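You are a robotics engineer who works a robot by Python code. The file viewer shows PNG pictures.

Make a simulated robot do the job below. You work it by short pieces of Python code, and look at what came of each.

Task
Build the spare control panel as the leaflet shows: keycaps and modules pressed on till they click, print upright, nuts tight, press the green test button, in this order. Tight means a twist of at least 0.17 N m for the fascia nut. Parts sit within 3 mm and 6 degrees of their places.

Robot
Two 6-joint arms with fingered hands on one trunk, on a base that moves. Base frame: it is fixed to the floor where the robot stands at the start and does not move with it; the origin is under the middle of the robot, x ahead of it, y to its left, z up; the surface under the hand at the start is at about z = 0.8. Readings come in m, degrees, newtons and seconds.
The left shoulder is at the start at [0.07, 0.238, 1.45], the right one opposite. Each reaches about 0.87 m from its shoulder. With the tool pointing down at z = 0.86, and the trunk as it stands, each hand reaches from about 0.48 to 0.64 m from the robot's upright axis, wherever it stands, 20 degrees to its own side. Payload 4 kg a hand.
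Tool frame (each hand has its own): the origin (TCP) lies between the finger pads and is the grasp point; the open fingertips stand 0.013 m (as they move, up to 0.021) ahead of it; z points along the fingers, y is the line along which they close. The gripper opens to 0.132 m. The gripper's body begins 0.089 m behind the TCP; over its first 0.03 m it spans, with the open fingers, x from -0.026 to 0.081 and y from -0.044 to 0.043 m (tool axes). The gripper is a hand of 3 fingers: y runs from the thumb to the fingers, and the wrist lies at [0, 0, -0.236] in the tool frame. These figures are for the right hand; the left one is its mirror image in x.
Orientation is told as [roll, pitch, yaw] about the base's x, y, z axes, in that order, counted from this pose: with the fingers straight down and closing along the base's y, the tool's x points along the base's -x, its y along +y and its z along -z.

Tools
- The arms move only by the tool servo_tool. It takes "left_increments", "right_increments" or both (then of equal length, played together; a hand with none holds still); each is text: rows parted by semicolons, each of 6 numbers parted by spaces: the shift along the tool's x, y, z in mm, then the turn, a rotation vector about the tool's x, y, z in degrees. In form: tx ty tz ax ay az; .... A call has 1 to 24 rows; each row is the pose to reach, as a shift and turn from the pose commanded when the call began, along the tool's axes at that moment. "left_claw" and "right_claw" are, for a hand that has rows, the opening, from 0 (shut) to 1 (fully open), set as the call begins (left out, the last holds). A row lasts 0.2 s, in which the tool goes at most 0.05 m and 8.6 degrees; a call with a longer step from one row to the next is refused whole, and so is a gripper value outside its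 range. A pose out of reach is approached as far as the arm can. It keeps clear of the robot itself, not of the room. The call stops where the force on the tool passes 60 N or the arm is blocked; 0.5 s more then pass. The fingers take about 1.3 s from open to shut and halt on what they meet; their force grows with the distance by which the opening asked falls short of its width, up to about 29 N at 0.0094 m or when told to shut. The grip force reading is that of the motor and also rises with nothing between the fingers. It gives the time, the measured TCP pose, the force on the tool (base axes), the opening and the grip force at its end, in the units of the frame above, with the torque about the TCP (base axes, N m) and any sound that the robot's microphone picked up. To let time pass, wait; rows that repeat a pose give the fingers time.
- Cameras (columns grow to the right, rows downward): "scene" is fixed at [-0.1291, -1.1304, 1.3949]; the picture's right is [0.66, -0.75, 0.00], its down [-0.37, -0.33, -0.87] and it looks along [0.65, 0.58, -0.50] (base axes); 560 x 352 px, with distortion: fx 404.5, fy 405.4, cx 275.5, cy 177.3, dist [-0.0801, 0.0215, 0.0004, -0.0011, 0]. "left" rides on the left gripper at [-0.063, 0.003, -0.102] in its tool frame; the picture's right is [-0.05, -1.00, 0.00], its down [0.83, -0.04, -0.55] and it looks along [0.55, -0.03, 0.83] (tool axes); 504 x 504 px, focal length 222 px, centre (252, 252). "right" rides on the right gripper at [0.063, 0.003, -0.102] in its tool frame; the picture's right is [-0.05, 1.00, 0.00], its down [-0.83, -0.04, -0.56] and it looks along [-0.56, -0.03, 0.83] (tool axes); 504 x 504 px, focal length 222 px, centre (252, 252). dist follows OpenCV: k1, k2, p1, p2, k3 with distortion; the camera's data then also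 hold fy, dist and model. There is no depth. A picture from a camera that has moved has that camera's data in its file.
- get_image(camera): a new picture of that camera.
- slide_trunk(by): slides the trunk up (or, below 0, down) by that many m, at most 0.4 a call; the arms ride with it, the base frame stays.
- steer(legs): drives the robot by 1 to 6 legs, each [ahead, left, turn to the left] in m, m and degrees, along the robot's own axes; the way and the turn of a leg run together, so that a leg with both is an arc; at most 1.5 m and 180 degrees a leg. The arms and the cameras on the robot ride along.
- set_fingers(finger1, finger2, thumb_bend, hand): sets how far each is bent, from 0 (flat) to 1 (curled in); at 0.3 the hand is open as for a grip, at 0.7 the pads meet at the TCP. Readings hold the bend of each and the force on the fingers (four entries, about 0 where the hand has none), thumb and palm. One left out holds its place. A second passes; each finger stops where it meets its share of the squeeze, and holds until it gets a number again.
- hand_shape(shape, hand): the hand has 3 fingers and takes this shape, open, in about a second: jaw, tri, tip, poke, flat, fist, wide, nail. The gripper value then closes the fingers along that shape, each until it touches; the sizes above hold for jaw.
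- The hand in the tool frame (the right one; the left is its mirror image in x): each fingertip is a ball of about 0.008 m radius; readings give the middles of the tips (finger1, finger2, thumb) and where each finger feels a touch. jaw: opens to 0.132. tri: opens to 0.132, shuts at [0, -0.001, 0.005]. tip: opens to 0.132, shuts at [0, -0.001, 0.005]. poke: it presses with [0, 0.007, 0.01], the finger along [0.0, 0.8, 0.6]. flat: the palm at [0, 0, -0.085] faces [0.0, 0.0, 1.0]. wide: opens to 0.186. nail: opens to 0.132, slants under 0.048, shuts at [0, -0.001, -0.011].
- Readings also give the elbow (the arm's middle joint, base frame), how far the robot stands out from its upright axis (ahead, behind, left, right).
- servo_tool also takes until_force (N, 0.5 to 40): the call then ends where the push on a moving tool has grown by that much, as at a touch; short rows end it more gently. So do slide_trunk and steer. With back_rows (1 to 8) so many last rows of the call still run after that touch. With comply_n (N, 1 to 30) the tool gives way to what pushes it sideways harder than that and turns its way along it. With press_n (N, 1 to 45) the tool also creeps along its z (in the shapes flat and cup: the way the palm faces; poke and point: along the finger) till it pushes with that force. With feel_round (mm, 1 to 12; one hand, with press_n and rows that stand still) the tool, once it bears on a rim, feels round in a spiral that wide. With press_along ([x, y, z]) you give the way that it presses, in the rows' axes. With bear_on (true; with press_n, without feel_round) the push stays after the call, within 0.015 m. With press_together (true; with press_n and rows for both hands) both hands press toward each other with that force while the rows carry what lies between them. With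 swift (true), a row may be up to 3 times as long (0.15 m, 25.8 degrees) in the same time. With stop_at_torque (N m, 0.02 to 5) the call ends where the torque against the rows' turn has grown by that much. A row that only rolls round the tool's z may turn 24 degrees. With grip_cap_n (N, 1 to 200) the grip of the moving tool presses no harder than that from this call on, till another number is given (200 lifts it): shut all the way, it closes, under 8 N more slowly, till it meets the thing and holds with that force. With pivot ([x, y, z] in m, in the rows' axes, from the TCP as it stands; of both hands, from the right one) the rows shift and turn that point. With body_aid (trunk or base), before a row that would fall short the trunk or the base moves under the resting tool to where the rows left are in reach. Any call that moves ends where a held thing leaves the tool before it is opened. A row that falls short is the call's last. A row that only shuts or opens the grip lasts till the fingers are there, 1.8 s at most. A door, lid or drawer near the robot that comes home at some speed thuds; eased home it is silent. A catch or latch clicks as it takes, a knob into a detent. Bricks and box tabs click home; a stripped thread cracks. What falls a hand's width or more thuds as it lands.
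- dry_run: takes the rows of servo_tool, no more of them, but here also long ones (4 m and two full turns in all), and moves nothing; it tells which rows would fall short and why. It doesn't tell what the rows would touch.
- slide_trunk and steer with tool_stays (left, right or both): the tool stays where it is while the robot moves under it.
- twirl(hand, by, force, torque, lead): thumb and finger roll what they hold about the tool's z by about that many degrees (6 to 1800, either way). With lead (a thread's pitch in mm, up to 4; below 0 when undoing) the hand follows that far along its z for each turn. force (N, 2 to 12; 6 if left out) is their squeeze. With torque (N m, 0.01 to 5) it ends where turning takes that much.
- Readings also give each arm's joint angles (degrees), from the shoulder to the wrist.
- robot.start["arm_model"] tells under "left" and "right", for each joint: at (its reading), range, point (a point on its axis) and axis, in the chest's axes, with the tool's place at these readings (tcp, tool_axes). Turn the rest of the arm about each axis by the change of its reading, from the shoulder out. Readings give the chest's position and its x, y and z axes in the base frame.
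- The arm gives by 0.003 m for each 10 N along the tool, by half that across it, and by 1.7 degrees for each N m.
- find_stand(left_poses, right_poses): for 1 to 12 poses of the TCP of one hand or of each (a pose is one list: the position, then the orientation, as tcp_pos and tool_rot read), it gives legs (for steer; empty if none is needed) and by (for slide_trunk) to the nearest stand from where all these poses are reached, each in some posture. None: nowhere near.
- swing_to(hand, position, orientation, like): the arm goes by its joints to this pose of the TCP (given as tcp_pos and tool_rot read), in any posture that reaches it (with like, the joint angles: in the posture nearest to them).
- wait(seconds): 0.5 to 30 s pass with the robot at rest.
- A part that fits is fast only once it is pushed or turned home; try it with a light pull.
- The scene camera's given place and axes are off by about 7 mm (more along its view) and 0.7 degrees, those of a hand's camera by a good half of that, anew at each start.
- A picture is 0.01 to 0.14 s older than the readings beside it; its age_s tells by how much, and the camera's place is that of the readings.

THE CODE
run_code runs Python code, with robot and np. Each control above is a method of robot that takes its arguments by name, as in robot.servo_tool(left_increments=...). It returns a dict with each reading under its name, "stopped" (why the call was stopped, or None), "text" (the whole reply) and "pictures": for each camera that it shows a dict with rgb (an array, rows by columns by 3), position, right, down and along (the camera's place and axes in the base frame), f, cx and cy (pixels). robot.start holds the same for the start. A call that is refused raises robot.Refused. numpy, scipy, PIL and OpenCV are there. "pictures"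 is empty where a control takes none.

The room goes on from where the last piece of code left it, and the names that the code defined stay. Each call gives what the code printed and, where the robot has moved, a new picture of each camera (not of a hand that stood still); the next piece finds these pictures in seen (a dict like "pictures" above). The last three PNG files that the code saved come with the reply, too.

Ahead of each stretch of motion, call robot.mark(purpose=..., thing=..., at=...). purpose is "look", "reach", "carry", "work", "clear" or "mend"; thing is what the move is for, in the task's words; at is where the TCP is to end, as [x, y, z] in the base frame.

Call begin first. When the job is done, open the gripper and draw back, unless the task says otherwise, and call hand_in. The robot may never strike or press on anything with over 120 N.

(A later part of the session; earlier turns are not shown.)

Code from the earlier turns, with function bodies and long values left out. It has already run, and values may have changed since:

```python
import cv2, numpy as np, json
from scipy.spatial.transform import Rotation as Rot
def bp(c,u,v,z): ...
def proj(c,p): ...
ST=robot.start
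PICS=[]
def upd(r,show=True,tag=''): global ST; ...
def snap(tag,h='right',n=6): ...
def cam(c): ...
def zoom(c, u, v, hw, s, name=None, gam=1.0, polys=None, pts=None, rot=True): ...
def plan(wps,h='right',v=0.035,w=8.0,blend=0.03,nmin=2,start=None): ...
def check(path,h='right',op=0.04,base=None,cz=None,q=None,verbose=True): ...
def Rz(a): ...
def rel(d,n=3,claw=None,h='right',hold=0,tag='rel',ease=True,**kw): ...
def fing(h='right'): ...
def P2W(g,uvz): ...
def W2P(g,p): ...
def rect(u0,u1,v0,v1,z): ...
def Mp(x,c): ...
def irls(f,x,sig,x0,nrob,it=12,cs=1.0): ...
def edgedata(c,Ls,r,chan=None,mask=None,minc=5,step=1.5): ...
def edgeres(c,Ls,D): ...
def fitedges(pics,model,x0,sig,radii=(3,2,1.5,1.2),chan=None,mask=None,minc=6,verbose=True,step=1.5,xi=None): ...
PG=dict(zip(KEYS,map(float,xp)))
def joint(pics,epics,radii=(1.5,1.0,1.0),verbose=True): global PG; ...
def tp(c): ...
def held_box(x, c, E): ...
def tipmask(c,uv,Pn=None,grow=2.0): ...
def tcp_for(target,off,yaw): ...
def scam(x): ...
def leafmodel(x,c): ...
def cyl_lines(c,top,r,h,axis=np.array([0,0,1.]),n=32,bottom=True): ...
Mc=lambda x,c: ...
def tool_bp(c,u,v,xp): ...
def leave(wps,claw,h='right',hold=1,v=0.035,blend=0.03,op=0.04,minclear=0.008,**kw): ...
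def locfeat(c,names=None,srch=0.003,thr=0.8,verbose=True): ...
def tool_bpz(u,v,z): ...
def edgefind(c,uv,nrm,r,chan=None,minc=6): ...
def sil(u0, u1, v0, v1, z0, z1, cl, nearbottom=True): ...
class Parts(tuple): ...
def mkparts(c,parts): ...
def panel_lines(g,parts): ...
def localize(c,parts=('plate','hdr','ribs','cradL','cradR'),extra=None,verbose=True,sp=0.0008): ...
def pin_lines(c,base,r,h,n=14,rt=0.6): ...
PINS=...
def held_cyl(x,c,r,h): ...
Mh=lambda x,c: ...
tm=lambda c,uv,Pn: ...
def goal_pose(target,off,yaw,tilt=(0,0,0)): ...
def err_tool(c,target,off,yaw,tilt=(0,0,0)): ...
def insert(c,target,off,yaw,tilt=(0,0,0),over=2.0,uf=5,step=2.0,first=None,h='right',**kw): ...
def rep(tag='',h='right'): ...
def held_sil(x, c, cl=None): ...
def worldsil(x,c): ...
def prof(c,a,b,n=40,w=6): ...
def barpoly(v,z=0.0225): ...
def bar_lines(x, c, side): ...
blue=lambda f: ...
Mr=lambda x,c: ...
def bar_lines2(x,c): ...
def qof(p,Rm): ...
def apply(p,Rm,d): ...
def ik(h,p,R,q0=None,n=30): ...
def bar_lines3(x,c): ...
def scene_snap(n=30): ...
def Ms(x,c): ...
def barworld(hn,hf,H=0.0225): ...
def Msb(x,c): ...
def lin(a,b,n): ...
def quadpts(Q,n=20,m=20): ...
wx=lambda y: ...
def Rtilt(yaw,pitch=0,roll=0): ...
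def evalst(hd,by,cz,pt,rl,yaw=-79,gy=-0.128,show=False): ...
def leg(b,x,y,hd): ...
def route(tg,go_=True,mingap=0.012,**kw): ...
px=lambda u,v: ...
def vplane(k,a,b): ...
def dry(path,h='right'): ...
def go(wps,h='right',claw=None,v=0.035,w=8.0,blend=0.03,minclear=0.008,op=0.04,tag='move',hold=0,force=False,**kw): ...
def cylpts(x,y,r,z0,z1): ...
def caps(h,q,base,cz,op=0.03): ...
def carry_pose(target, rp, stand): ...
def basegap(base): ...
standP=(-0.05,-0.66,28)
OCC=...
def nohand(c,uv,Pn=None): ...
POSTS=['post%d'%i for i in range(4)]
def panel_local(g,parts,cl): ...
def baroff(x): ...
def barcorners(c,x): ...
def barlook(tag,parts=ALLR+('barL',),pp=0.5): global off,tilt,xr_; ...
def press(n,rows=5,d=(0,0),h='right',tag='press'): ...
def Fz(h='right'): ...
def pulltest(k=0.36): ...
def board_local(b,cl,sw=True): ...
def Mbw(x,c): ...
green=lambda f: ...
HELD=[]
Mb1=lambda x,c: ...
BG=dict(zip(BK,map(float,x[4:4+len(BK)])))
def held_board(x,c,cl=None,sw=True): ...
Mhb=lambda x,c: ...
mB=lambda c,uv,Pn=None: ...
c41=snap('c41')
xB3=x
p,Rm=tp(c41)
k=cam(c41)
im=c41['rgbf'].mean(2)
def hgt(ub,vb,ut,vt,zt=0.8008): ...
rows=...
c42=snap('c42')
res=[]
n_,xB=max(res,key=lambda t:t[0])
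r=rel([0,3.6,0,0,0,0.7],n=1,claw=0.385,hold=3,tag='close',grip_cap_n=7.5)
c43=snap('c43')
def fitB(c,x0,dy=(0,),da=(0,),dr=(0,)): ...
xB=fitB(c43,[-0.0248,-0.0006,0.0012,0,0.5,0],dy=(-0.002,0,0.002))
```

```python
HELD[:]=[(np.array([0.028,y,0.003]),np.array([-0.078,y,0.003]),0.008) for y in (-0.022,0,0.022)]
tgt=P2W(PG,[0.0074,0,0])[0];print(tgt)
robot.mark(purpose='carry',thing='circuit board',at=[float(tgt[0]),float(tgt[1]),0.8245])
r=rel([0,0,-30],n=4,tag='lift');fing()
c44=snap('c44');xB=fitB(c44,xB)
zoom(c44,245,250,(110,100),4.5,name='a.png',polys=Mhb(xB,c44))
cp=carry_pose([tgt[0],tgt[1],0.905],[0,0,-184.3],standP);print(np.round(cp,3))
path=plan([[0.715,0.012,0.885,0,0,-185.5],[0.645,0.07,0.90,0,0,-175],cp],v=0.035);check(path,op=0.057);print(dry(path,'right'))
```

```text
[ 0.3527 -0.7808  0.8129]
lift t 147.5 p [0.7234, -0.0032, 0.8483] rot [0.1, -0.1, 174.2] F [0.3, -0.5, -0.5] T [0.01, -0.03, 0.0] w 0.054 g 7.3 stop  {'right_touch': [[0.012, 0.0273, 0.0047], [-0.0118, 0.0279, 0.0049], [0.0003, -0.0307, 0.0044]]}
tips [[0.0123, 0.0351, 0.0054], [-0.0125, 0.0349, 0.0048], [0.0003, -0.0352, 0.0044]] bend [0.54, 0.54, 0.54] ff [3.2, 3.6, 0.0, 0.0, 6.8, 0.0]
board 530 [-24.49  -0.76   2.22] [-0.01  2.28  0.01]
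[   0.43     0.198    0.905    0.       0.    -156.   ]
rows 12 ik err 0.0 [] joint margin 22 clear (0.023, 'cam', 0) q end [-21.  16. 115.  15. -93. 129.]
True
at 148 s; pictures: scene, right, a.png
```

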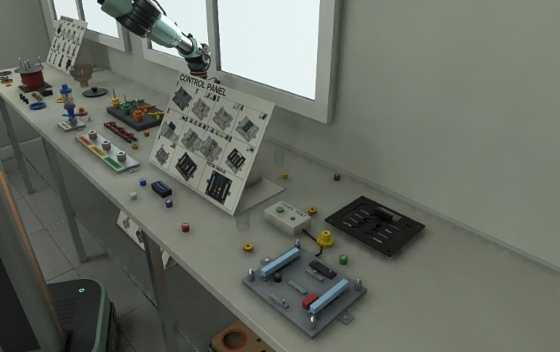

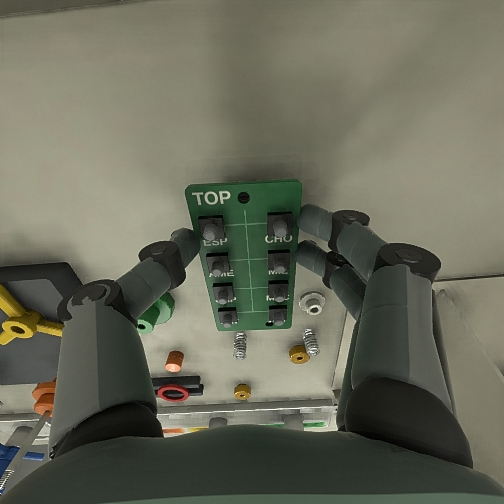

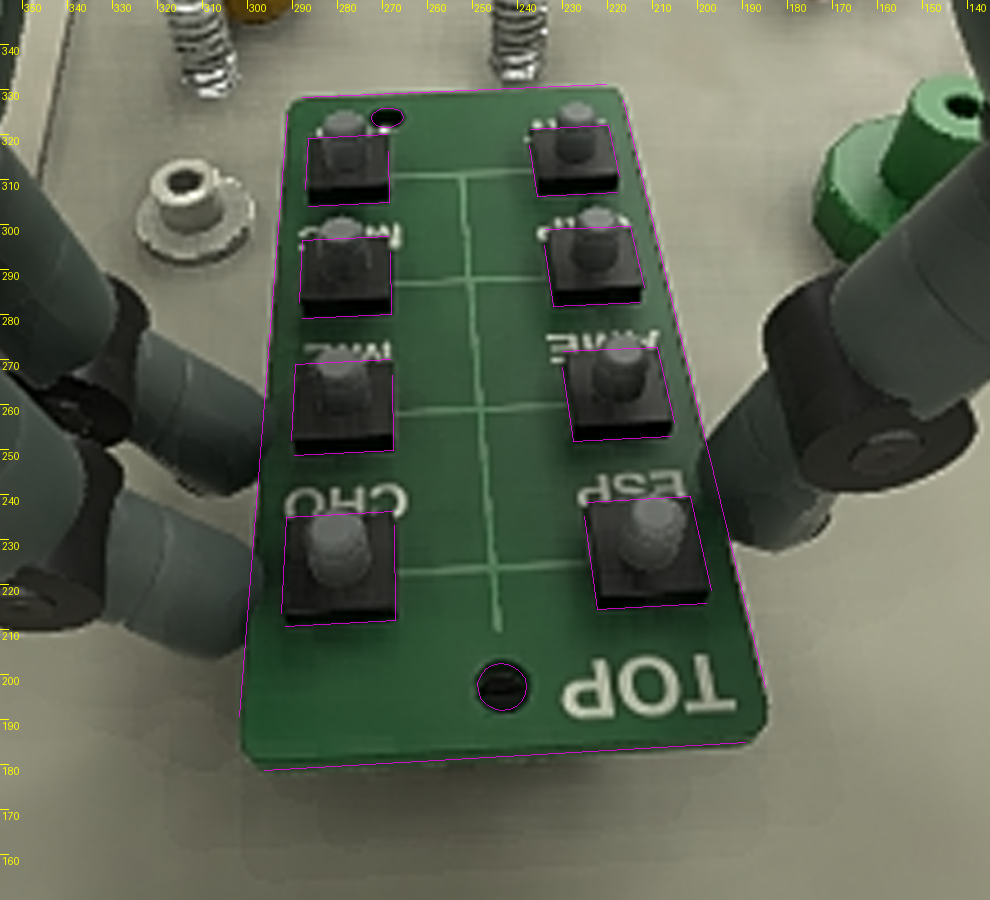

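```python
import time
time.sleep(1.0)
c45=snap('c45');x=fitB(c45,xB)
r=robot.get_image(camera='right');print(r['text'][:200])
route([(-0.07,-0.08,31),standP],go_=False)
```

```text
board 530 [-24.51  -0.76   2.25] [-0.06  2.26 -0.01]
taken
legs [[-0.1985, -0.0781, -25.3], [-0.2682, -0.5147, -3.0]] gap 0.024 (np.float64(-0.031), 'palm') (np.float64(0.107), 't') hand ends [ 0.5156 -1.0953]
at 148 s; pictures: none, as the robot has not moved
```

```python
r=go([[0.715,0.012,0.885,0,0,-185.5],[0.645,0.07,0.90,0,0,-175],cp],v=0.033,op=0.057,tag='retract');fing()
c46=snap('c46');xB=fitB(c46,xB)
route([(-0.07,-0.08,31),standP],go_=False)
```

```text
rows 13 ik err 0.0 [] joint margin 22 clear (0.023, 'cam', 0) q end [-21.  16. 115.  15. -93. 129.]
retract t 151.2 p [0.4301, 0.1974, 0.9057] rot [-0.3, 0.1, -156.2] F [0.3, -0.4, -0.7] T [-0.02, -0.03, -0.01] w 0.054 g 7.7 stop  {'right_touch': [[0.0118, 0.0285, 0.0055], [-0.0122, 0.0275, 0.0048], [0.0002, -0.0298, 0.0042]]}
tips [[0.0123, 0.0351, 0.0054], [-0.0118, 0.0343, 0.0051], [0.0003, -0.0352, 0.0044]] bend [0.54, 0.54, 0.54] ff [3.2, 3.6, 0.0, 0.0, 6.7, 0.0]
board 525 [-24.38  -0.8    2.56] [-0.31  2.76  0.  ]
legs [[-0.1981, -0.0788, -25.3], [-0.2682, -0.5147, -3.0]] gap 0.024 (np.float64(0.045), 'held0') (np.float64(0.107), 't') hand ends [ 0.3531 -0.7802]
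at 151 s; pictures: scene, right
```

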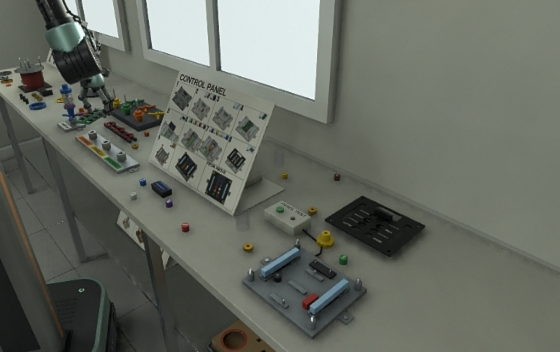

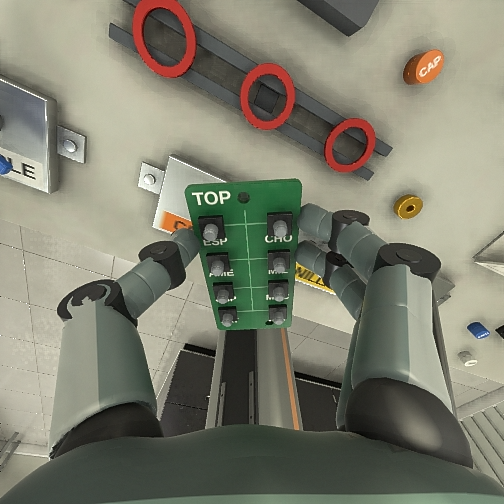

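```python
r=route([(-0.07,-0.08,31),standP]);fing()
c47=snap('c47');xB=fitB(c47,xB)
print(ST['right_tcp_pos'],ST['right_tool_rot'])
```

```text
legs [[-0.1981, -0.0788, -25.3], [-0.2682, -0.5147, -3.0]] gap 0.024 (np.float64(0.045), 'held0') (np.float64(0.107), 't') hand ends [ 0.3531 -0.7802]
drive t 156.3 p [0.3484, -0.7812, 0.9054] rot [0.0, 0.3, 175.4] F [0.1, 0.1, -0.2] T [0.02, -0.02, 0.01] w 0.054 g 7.7 stop  {'right_touch': [[0.0124, 0.028, 0.0048], [-0.0118, 0.0276, 0.0049], [0.0003, -0.0302, 0.0034]]}
base [-0.0524, -0.6575, 27.5] [-0.051, -0.6565, 1.4497] [-22.2, 16.4, 0.0, 116.4, 15.0, -92.9, 129.5]
tips [[0.0123, 0.0351, 0.0054], [-0.0118, 0.0343, 0.0051], [0.0003, -0.0352, 0.0044]] bend [0.54, 0.54, 0.54] ff [3.2, 3.6, 0.0, 0.1, 6.7, 0.0]
board 528 [-24.29  -0.77   2.58] [-0.17  2.87  0.01]
[0.3484, -0.7812, 0.9054] [0.0, 0.3, 175.4]
at 156 s; pictures: scene, right, left
```

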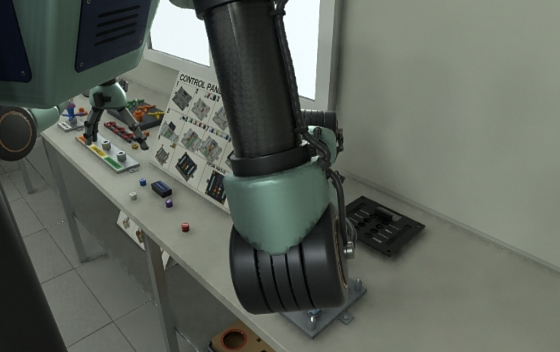

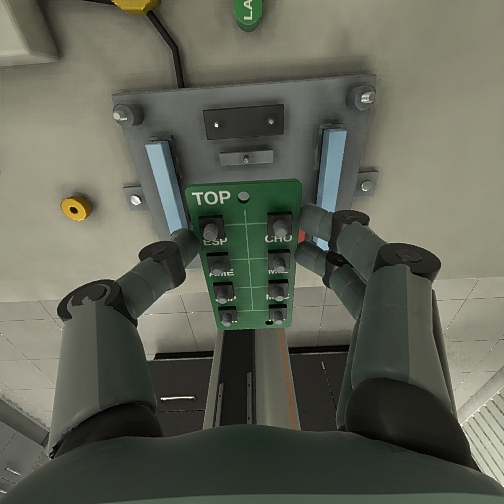

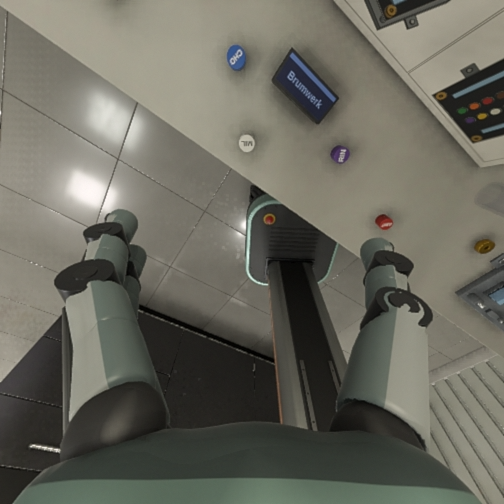

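```python
print(OCC,POSTS)
def boardframe(x,c):
    p,Rm=tp(c);A=Rm@Rot.from_rotvec(x[3:6],degrees=True).as_matrix()@np.diag([1.,-1,-1]);return p+Rm@x[:3],A
def boardpoly(x,c,g=0.002):
    o,A=boardframe(x,c);q=np.array([[su*(BG['hu']+g),sv*(BG['hv']+g),z] for su in (-1,1) for sv in (-1,1) for z in (0,-0.006)]+[[-0.036,sv*0.018,0.015] for sv in (-1,1)])
    return cv2.convexHull(proj(cam(c),o+q@A.T).astype(np.float32))[:,0]
def loc_b(c,x,parts=('plate','hdr','ribs','barL','barR')):
    c['held']=boardpoly(x,c);c['occ']=POSTS+['red','buz','barL','barR'];c.pop('mask',None);return localize(c,parts)
loc_b(c47,xB)
zoom(c47,248,200,(150,140),3.2,name='a.png',polys=panel_lines(PG,c47['parts']))
```

```text
{'barL': (-0.05, 0.051, 0.0595, 0.072, 0, 0.023), 'red': (-0.0455, -0.0145, -0.051, -0.0375, 0, 0.0147), 'buz': (-0.0375, -0.0222, 0.0363, 0.0517, 0, 0.0135), 'barR': (-0.05, 0.051, -0.072, -0.0595, 0, 0.023), 'pcb': (-0.076, 0.041, -0.03, 0.03, 0.004, 0.016), 'disp': (0.043, 0.074, -0.031, 0.031, 0.005, 0.024), 'post0': (0.061000000000000006, 0.07300000000000001, 0.076, 0.08800000000000001, 0, 0.03), 'post1': (0.061000000000000006, 0.07300000000000001, -0.08800000000000001, -0.076, 0, 0.03), 'post2': (-0.07300000000000001, -0.061000000000000006, 0.076, 0.08800000000000001, 0, 0.03), 'post3': (-0.07300000000000001, -0.061000000000000006, -0.08800000000000001, -0.076, 0, 0.03)} ['post0', 'post1', 'post2', 'post3']
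loc dp [1.19 0.48 0.46] [-0.02 -0.06 -0.05] n 467 med 0.22
at 156 s; pictures: a.png
```

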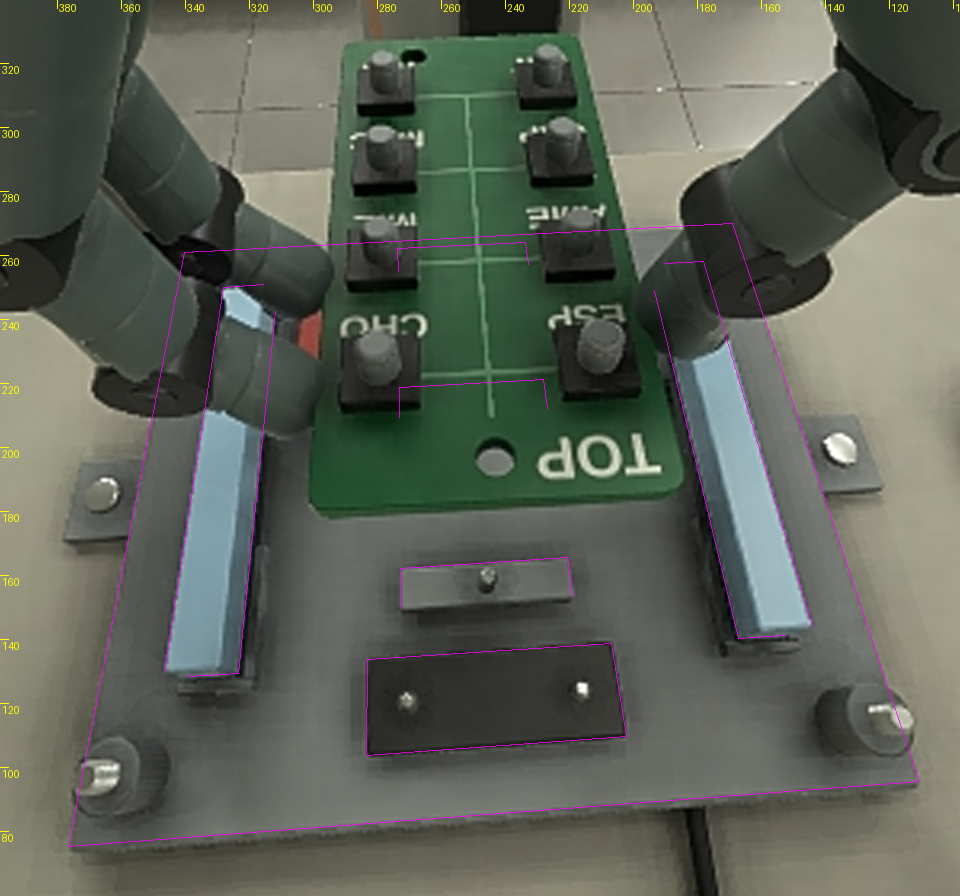

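```python
TB=lambda h:P2W(PG,[-0.01765,-0.00025,h])[0];yB=PG['yaw']-180+0.1
def move_rel(e,v=20.,w=6.,hold=2,tag='move',claw=None,h='right',**kw):
    n=int(max(2,np.ceil(max(np.linalg.norm(e[:3])/v,np.linalg.norm(e[3:])/w)*1.5)));return rel(e,n=n,hold=hold,tag=tag,claw=claw,h=h,**kw)
e=err_tool(c47,TB(0.0255),xB[:3],yB,xB[3:6]);print(e.round(2))
r=move_rel(e,v=22,hold=2,tag='hover');fing()
c48=snap('c48');xB=fitB(c48,xB);loc_b(c48,xB)
print('err',err_tool(c48,TB(0.0255),xB[:3],yB,xB[3:6]).round(2))
pA=P2W(PG,PINS['pcbA'][:3])[0]
zoom(c48,248,200,(150,140),3.2,name='a.png',polys=panel_lines(PG,c48['parts'])+Mhb(xB,c48))
zoom(c48,245,185,(30,30),14,name='b.png',polys=pin_lines(c48,pA,0.0025,0.009),gam=0.7)
```

```text
[ 2.    0.76 66.17  0.17 -3.23 -0.43]
hover t 157.7 p [0.3523, -0.7814, 0.8397] rot [-0.5, -2.9, 175.8] F [-1.0, 0.5, -0.3] T [0.01, 0.0, 0.01] w 0.054 g 7.9 stop  {'right_mean force': [-0.04, -0.13, -0.36], 'right_touch': [[0.0116, 0.0285, 0.0049], [-0.0124, 0.0285, 0.0053], [0.0004, -0.0306, 0.0032]]}
tips [[0.0123, 0.0351, 0.0054], [-0.0118, 0.0343, 0.0051], [0.0003, -0.0352, 0.0044]] bend [0.54, 0.54, 0.54] ff [3.2, 3.6, 0.0, 0.1, 6.8, 0.1]
board 527 [-24.12  -0.76   2.38] [-0.15  2.98  0.02]
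loc dp [-0.1  -0.49  0.22] [-0.08  0.15 -0.08] n 510 med 0.26
err [-0.43 -0.19  0.47 -0.27  0.07 -0.07]
at 158 s; pictures: scene, right, a.png, b.png
```

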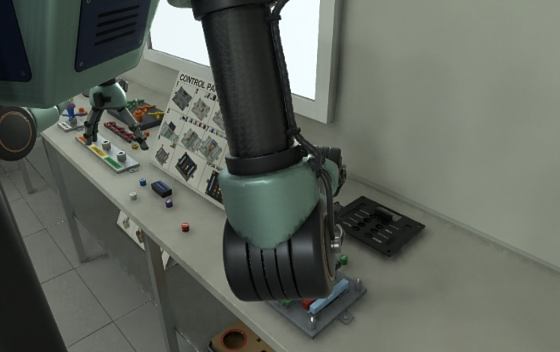

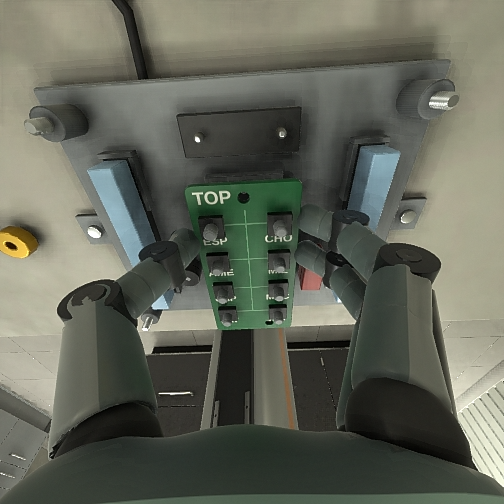

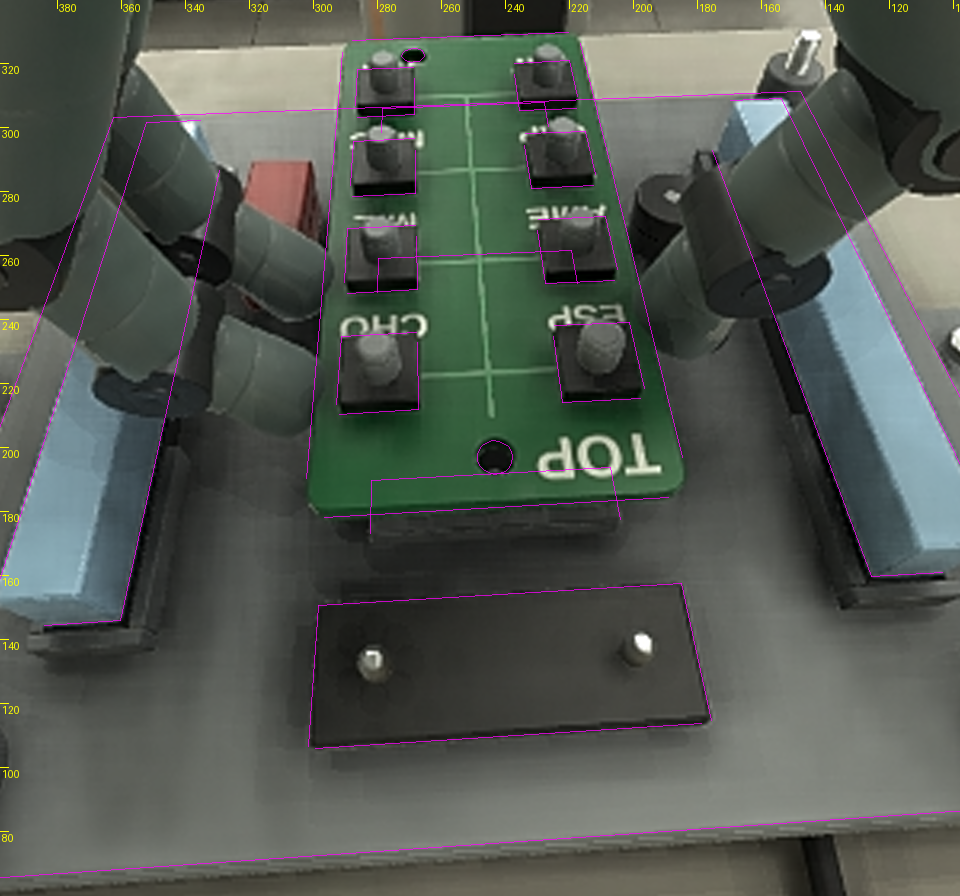

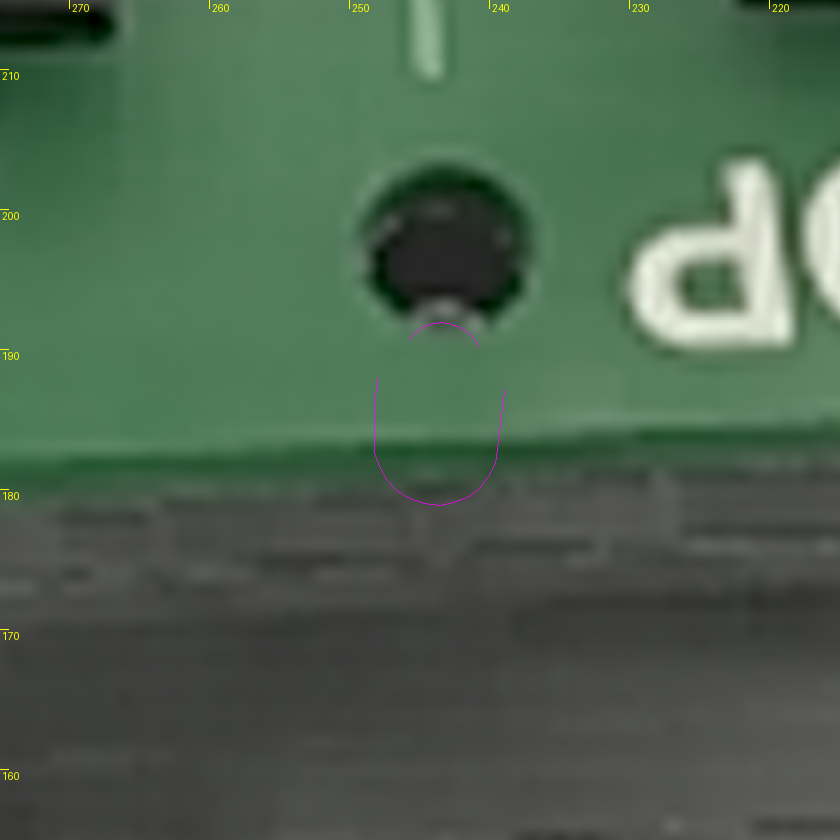

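```python
r=insert(c48,TB(0.0125),xB[:3],yB,xB[3:6],over=0.0,uf=2.5,step=2.0,first=11.5)
c49=snap('c49');xB4=fitB(c49,xB);loc_b(c49,xB4)
o,A=boardframe(xB4,c49);print('board in panel',(W2P(PG,o)*1000).round(2),(Rz(PG['yaw']).T@A).round(3))
zoom(c49,248,240,(110,110),4.5,name='a.png',polys=Mhb(xB4,c49))
```

```text
height 13.5 first row [-0.35 -0.17  1.97 -0.27  0.07 -0.07]
insert t 159.4 p [0.3524, -0.7801, 0.8278] rot [0.1, -3.0, 175.9] F [1.0, -0.4, 0.5] T [0.0, -0.07, -0.01] w 0.054 g 7.8 stop  {'right_touch': [[0.0117, 0.0295, 0.0053], [-0.0123, 0.0276, 0.0056], [0.0002, -0.0307, 0.0041]]}
tips [[0.0123, 0.0351, 0.0054], [-0.0118, 0.0343, 0.0051], [0.0003, -0.0352, 0.0044]] bend [0.54, 0.54, 0.54] ff [3.9, 3.8, 0.0, 0.1, 6.9, 0.0]
board 537 [-24.6   -0.8    2.99] [-0.18  3.08  0.06]
loc dp [-0.33 -0.79 -0.42] [-0.03  0.04 -0.19] n 507 med 0.31
board in panel [[-17.92   0.61  12.84]] [[ 1.     0.    -0.001]
 [-0.     1.     0.006]
 [ 0.001 -0.006  1.   ]]
at 159 s; pictures: scene, right, a.png
```

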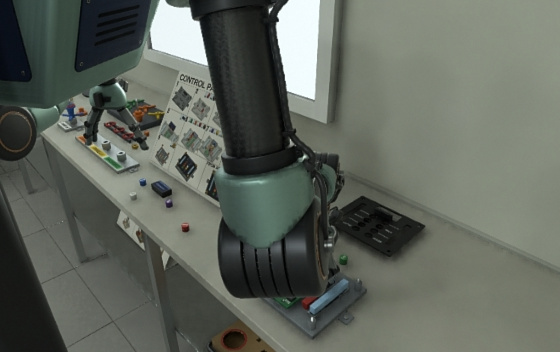

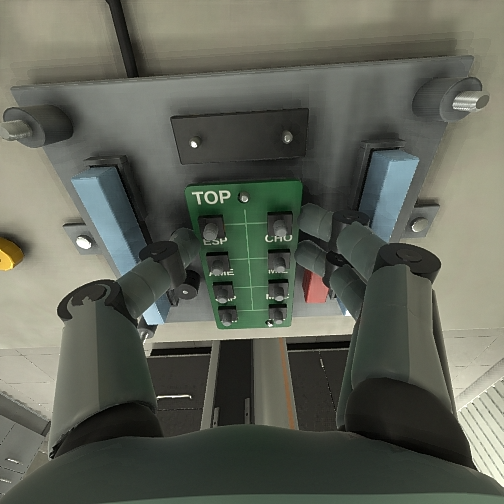

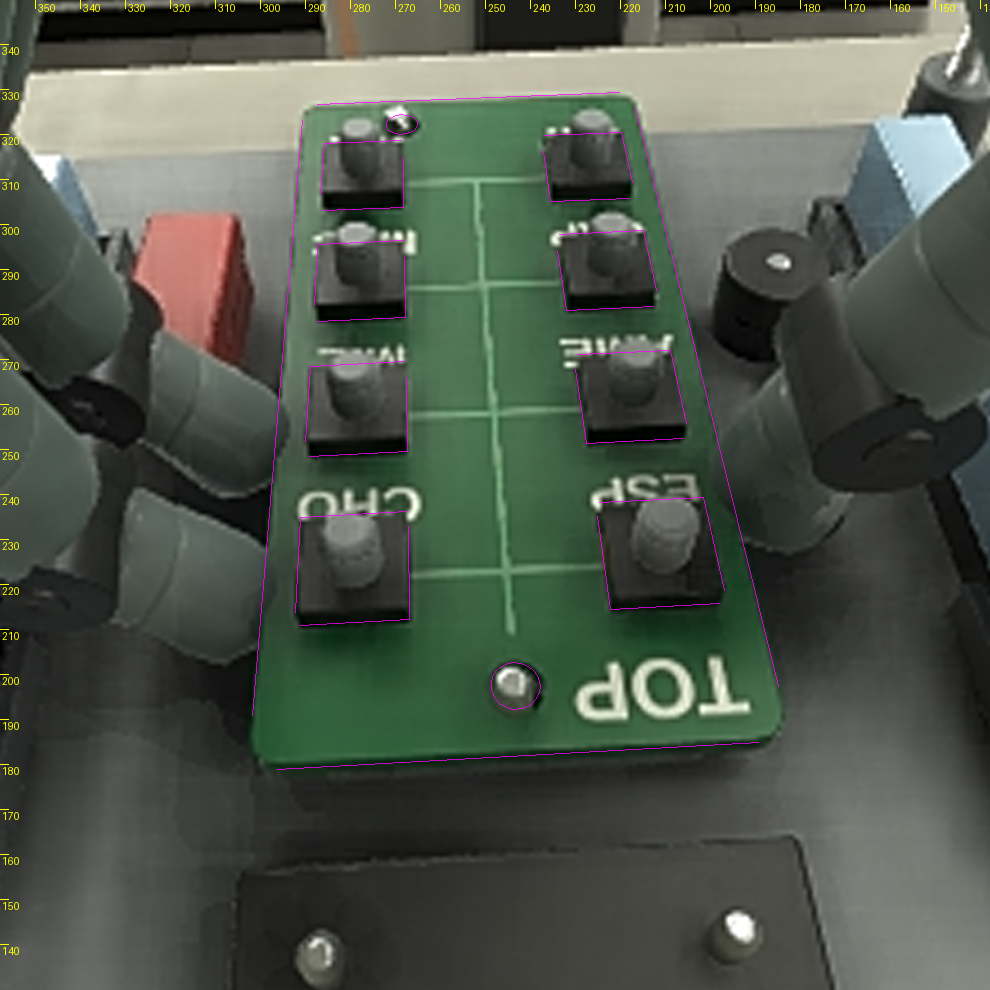

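```python
r=rel([0.25,0.4,5],n=5,ease=False,until_force=4,tag='seat');fing()
c50=snap('c50');xB4=fitB(c50,xB4);loc_b(c50,xB4)
o,A=boardframe(xB4,c50);print('board in panel',(W2P(PG,o)*1000).round(2),(Rz(PG['yaw']).T@A).round(3))
print('tips h',(W2P(PG,tp(c50)[0]+c50['tips']@tp(c50)[1].T)*1000).round(1))
```

```text
seat t 160.5 p [0.3525, -0.7803, 0.8278] rot [0.2, -2.9, 175.7] F [1.5, 0.1, -0.3] T [-0.05, -0.02, 0.0] w 0.0539 g 7.2 stop stopped in row 3 (right hand): the force on the tool changed by as much as  {'right_touch': [[0.012, 0.0297, 0.0065], [-0.0119, 0.0297, 0.0052], [-0.0004, -0.0293, 0.0036]]}
tips [[0.0123, 0.0351, 0.0054], [-0.0122, 0.0353, 0.0045], [0.0003, -0.0352, 0.0044]] bend [0.54, 0.54, 0.53] ff [3.9, 3.9, 0.1, 0.0, 7.2, 0.0]
board 529 [-24.76  -0.6    3.35] [0.29 3.84 0.07]
loc dp [-0.31 -0.77 -0.32] [-0.01  0.14 -0.05] n 497 med 0.31
board in panel [[-17.96   0.26  12.6 ]] [[ 1.     0.002 -0.014]
 [-0.002  1.    -0.001]
 [ 0.014  0.001  1.   ]]
tips h [[ 18.9 -35.5   8.7]
 [ -5.5 -35.6  10.9]
 [  7.   34.8  10.1]]
at 160 s; pictures: scene
```

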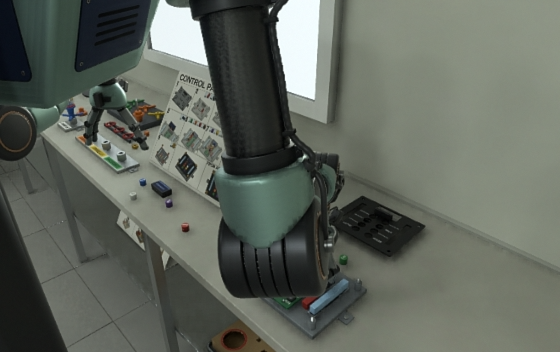

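```python
robot.mark(purpose='work',thing='circuit board',at=[0.3525,-0.7805,0.826])
r=press(7,rows=5);fing()
c51=snap('c51');xB4=fitB(c51,xB4,dr=(0,));loc_b(c51,xB4)
o,A=boardframe(xB4,c51);print('board in panel',(W2P(PG,o)*1000).round(2),(Rz(PG['yaw']).T@A).round(3))
print('tips h',(W2P(PG,tp(c51)[0]+c51['tips']@tp(c51)[1].T)*1000).round(1))
zoom(c51,248,240,(110,110),4.5,name='a.png',polys=Mhb(xB4,c51))
```

```text
press t 161.6 p [0.3518, -0.7803, 0.8262] rot [0.5, -2.8, 175.7] F [0.9, -0.2, 6.9] T [-0.2, -0.1, -0.03] w 0.0543 g 7.5 stop  {'right_mean force': [0.38, 0.14, 5.34], 'right_touch': [[0.0153, 0.0325, 0.0108], [-0.0124, 0.0293, 0.0052], [0.0004, -0.0285, 0.0044]]}
tips [[0.0123, 0.0351, 0.0054], [-0.0122, 0.0353, 0.0045], [0.0003, -0.0352, 0.0044]] bend [0.54, 0.54, 0.53] ff [9.7, 4.0, 0.0, 0.0, 7.2, 0.0]
board 529 [-24.74  -0.62   3.09] [0.19 3.68 0.04]
loc dp [ 0.33 -1.01  0.63] [-0.01  0.09 -0.08] n 502 med 0.28
board in panel [[-17.96   0.04  12.13]] [[ 1.     0.001 -0.014]
 [-0.001  1.     0.006]
 [ 0.014 -0.006  1.   ]]
tips h [[ 18.9 -35.7   8.3]
 [ -5.5 -35.9  10.4]
 [  7.   34.6   9.3]]
at 162 s; pictures: scene, a.png
```

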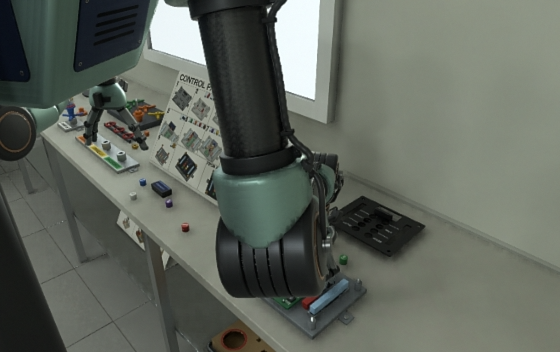

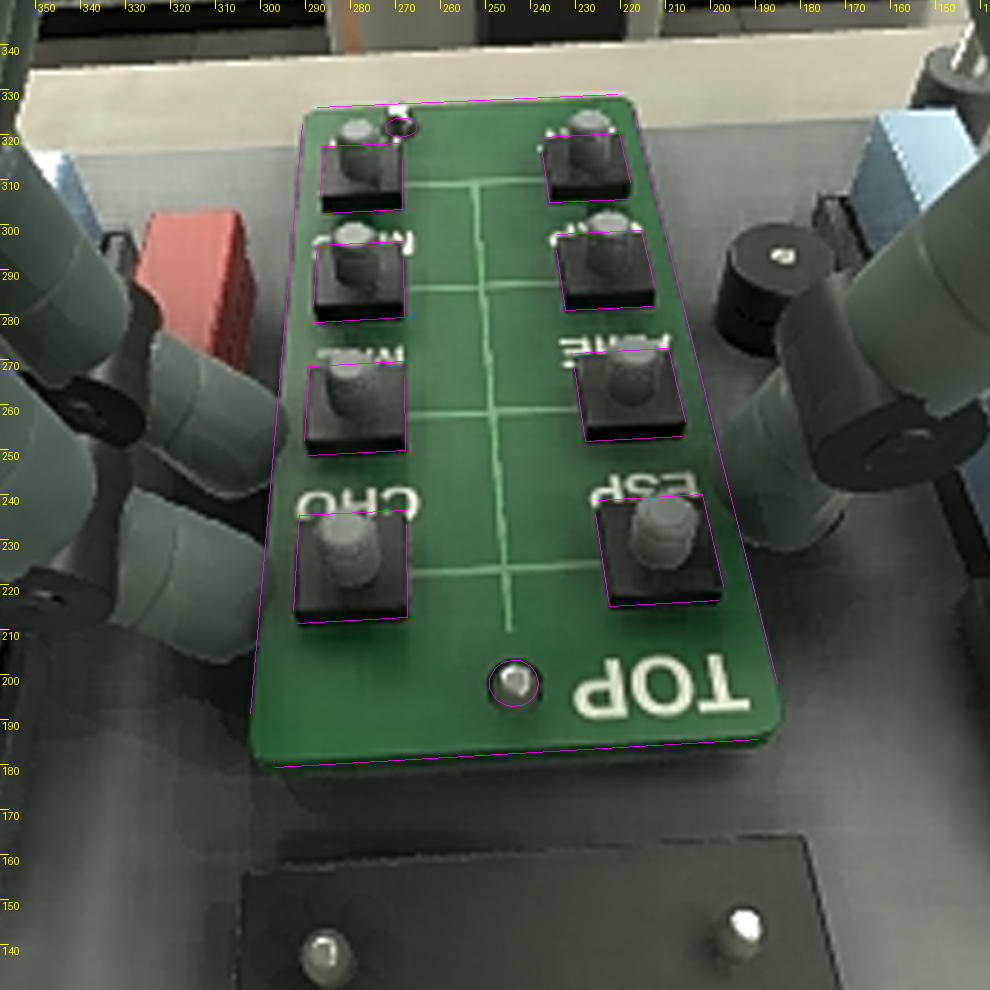

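```python
robot.mark(purpose='clear',thing='circuit board',at=[0.352,-0.7805,0.828])
r=rel([0,0,-2.6],n=1,claw=0.485,hold=1,tag='release');fing()
c52=snap('c52');xB4=fitB(c52,xB4+[0,0,0.002,0,-0.8,0],dy=(-0.001,0.001));loc_b(c52,xB4)
o,A=boardframe(xB4,c52);print('board in panel',(W2P(PG,o)*1000).round(2),(Rz(PG['yaw']).T@A).round(3))
zoom(c52,248,240,(110,110),4.5,name='a.png',polys=Mhb(xB4,c52))
```

```text
release t 162.5 p [0.3517, -0.7801, 0.8262] rot [0.1, -2.9, 175.8] F [0.5, 1.2, 0.8] T [-0.05, -0.02, 0.01] w 0.0613 g 0.0 stop  {'right_touch': [[0.016, 0.0374, 0.0144], None, None]}
tips [[0.0124, 0.037, 0.0047], [-0.0116, 0.0389, 0.0044], [-0.0004, -0.0406, 0.0044]] bend [0.52, 0.52, 0.51] ff [1.7, 0.0, 0.1, 0.0, 0.0, 0.0]
board 566 [-24.45  -1.03   3.86] [0.36 3.26 0.03]
loc dp [ 0.34 -1.08  0.64] [-0.11  0.19 -0.12] n 501 med 0.26
board in panel [[-17.82   0.56  11.45]] [[ 1.     0.001 -0.003]
 [-0.001  1.    -0.002]
 [ 0.003  0.002  1.   ]]
at 162 s; pictures: scene, right, a.png
```

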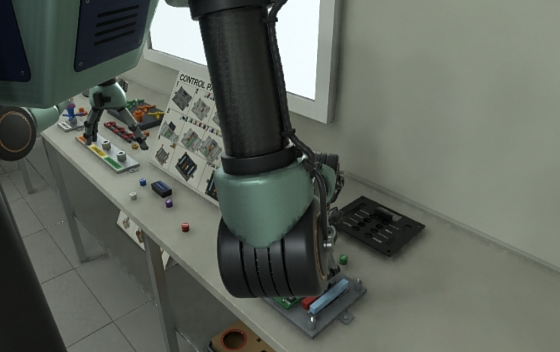

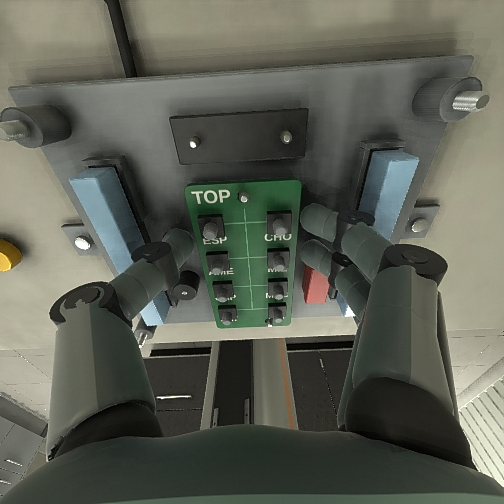

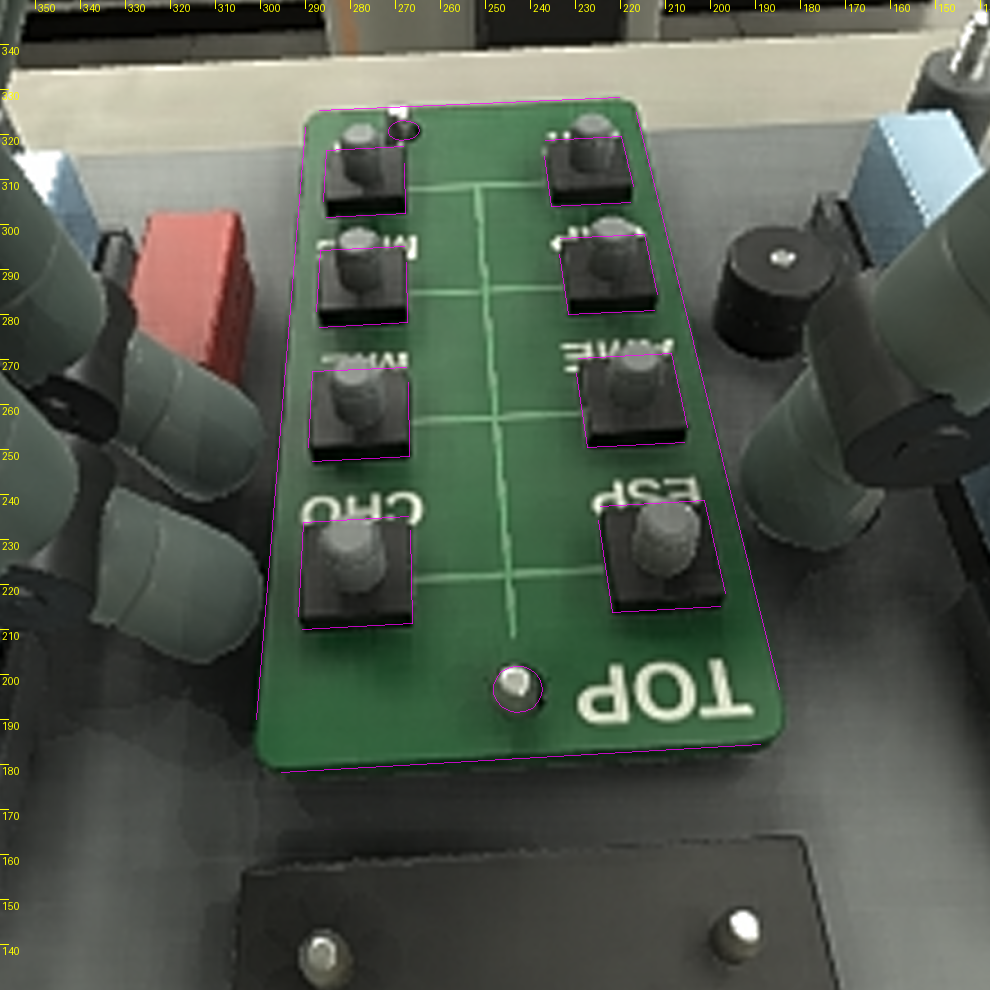

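```python
def endprofile(c,x,zs):
    o,A=boardframe(x,c);k=cam(c);out=[]
    for z in zs:
        P_=o+np.array([[BG['hu'],v,z] for v in np.linspace(-0.02,0.02,160)])@A.T;uv=proj(k,P_).astype(np.float32)
        out.append(cv2.remap(c['rgbf'],uv[None,:,0],uv[None,:,1],cv2.INTER_LINEAR)[0].mean(0))
    return np.array(out)
zs=np.arange(0.004,-0.0125,-0.001)
for c,x in ((c47,xB),(c44,np.array([-0.02449,-0.00076,0.00222,0,2.28,0])),(c46,np.array([-0.02438,-0.0008,0.00256,-0.31,2.76,0]))):
    pr=endprofile(c,x,zs);print(c['tag']);print(' z',(zs*1000).round().astype(int));print(' R',pr[:,0].round().astype(int));print(' G',pr[:,1].round().astype(int));print(' B',pr[:,2].round().astype(int))
print([(i,c['tag']) for i,c in enumerate(PICS)])
```

```text
c47
 z [  4   3   2   1   0  -1  -2  -3  -4  -5  -6  -7  -8  -9 -10 -11 -12]
 R [ 48  48  48  49  47  37  37  42  51  80 103 104 103 102 101 100  99]
 G [ 86  87  87  88  85  72  70  69  72  95 112 109 107 105 104 103 103]
 B [ 54  55  55  57  54  42  41  44  51  79 101 102 101 100  99  98  97]
c44
 z [  4   3   2   1   0  -1  -2  -3  -4  -5  -6  -7  -8  -9 -10 -11 -12]
 R [45 45 45 47 47 39 35 41 46 59 70 73 74 76 77 77 78]
 G [82 82 82 83 83 73 64 65 65 72 78 77 76 76 77 77 78]
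 B [51 52 52 53 53 44 37 40 43 53 62 63 62 64 64 65 65]
c46
 z [  4   3   2   1   0  -1  -2  -3  -4  -5  -6  -7  -8  -9 -10 -11 -12]
 R [ 46  46  47  48  48  47  52  56  64  96 133 143 141 140 139 139 139]
 G [100 101 102 102 101  97  97  95  94 116 143 146 141 139 139 138 138]
 B [ 59  60  60  61  60  57  59  59  62  90 122 129 125 124 123 123 123]
[(0, 'start'), (1, 'start'), (2, 'start'), (3, 'start'), (4, 'start'), (5, 'start'), (6, 'leaflet'), (7, 'leaflet'), (8, 'standA'), (9, 'standA'), (10, 'standA'), (11, 'standA2'), (12, 'look_red'), (13, 'over_red'), (14, 'x'), (15, 'grip_red'), (16, 'carry_red'), (17, 'panel1'), (18, 'hover_red'), (19, 'touch_red'), (20, 'over_buz'), (21, 's'), (22, 'grip_buz'), (23, 'hover_buz'), (24, 'touch_buz'), (25, 'pull_buz'), (26, 'over_bar'), (27, 's'), (28, 'grip_bar'), (29, 'hover_bar'), (30, 'touch_bar'), (31, 'touch_bar2'), (32, 'touch_bar3'), (33, 'hover_bar2'), (34, 'hover_bar3'), (35, 'hb4'), (36, 'hb5'), (37, 'tb4'), (38, 'tb5'), (39, 'n'), (40, 's'), (41, 'tb6'), (42, 'scene42'), (43, 'n'), (44, 'tb7'), (45, 'tb8'), (46, 'after_bar1'), (47, 'standB'), (48, 'scene48'), (49, 'near_bar2'), (50, 'scene50'), (51, 'near_bar2b'), (52, 'scene52'), (53, 'over_bar2'), (54, 'scene54'), (55, 'grip_bar2'), (56, 'hover_bar2'), (57, 'hover_bar2b'), (58, 'hb'), (59, 'tb'), (60, 'tb'), (61, 'tb'), (62, 'tb'), (63, 'tb'), (64, 'tb'), (65, 'tb'), (66, 'rel_bar2'), (67, 'above_panel'), (68, 'standC'), (69, 'over_pcb'), (70, 'at_pcb'), (71, 'c40'), (72, 'c41'), (73, 'c42'), (74, 'c43'), (75, 'c44'), (76, 'c45'), (77, 'c46'), (78, 'c47'), (79, 'c48'), (80, 'c49'), (81, 'c50'), (82, 'c51'), (83, 'c52')]
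at 162 s; pictures: none, as the robot has not moved
```

```python
HELD[:]=[]
pB=P2W(PG,[-0.0177+0.0123,0.0019,0.0115+0.0085+0.0047+0.0025])[0]
robot.mark(purpose='work',thing='circuit board',at=[float(pB[0]),float(pB[1]),float(pB[2]-0.003)])
e=err_tool(c52,pB,[0,0,0],PG['yaw']-180);print(e.round(2))
rows=[np.r_[0,0,-7,0,0,0],np.r_[e[0]*0.45,e[1]*0.5,e[2]*1.02,e[3:]*0.6],e]
r=robot.servo_tool(right_increments=';'.join(' '.join('%.2f'%z for z in x) for x in rows));upd(r,False);rep('up','right')
r=rel([0,0,0],n=1,claw=0.315,tag='narrow',grip_cap_n=200);fing()
c53=snap('c53');xB5=fitB(c53,[-0.0123,0.0019,0.0158,0,0,0],dy=(-0.001,0.001));loc_b(c53,xB5)
o,A=boardframe(xB5,c53);print('board in panel',(W2P(PG,o)*1000).round(2))
print('tips in board',((tp(c53)[0]+c53['tips']@tp(c53)[1].T-o)@A*1000).round(1))
```

```text
[-12.9   -2.31 -12.55   0.23   3.08   0.  ]
up t 163.6 p [0.3455, -0.7774, 0.8416] rot [0.0, 0.8, 176.5] F [8.1, 0.0, 1.0] T [-0.08, -0.09, 0.32] w 0.0636 g 0.1 stop  {'right_touch': [None, [-0.0161, 0.0419, 0.0138], None], 'heard': 'pop'}
narrow t 165.4 p [0.3422, -0.7777, 0.8393] rot [-0.1, 0.3, 175.8] F [-0.2, -1.3, -0.6] T [0.01, 0.01, -0.01] w 0.0409 g 0.0 stop  {'right_mean force': [3.22, 0.19, 1.07]}
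tips [[0.0119, 0.0282, 0.0054], [-0.0121, 0.028, 0.0055], [-0.0004, -0.031, 0.0048]] bend [0.58, 0.58, 0.58] ff [0.1, 0.0, 0.1, 0.0, 0.1, 0.1]
board 511 [-13.91   2.42  15.57] [-0.15  0.28 -0.05]
loc dp [-0.57  0.35  1.07] [-0.07  0.16 -0.01] n 531 med 0.24
board in panel [[-17.74   0.14  11.91]]
tips in board [[ 25.8 -25.8  10. ]
 [  1.8 -25.6  10. ]
 [ 13.6  33.4  10.8]]
at 165 s; pictures: scene, right
```

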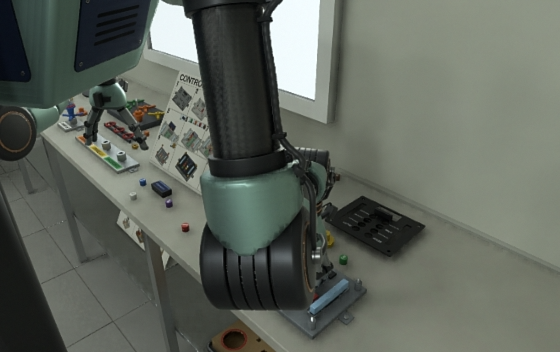

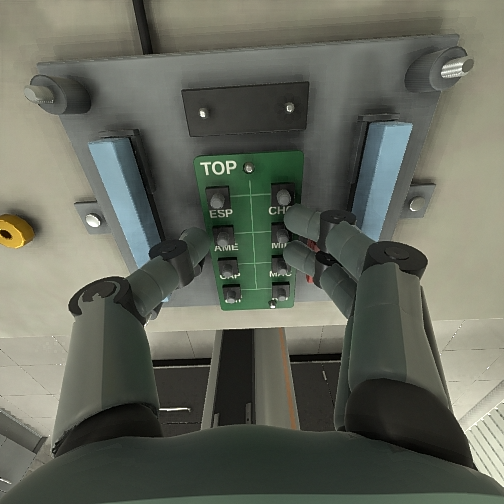

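```python
zoom(c53,315,260,(45,45),10,name='a.png',polys=panel_lines(PG,mkparts(c53,('red','barR'))),gam=0.7)
sc=scene_snap() if False else None
zoom(c52,315,280,(45,45),10,name='b.png',polys=panel_lines(PG,mkparts(c52,('red','barR'))),gam=0.7)
```

```text
at 165 s; pictures: a.png, b.png
```

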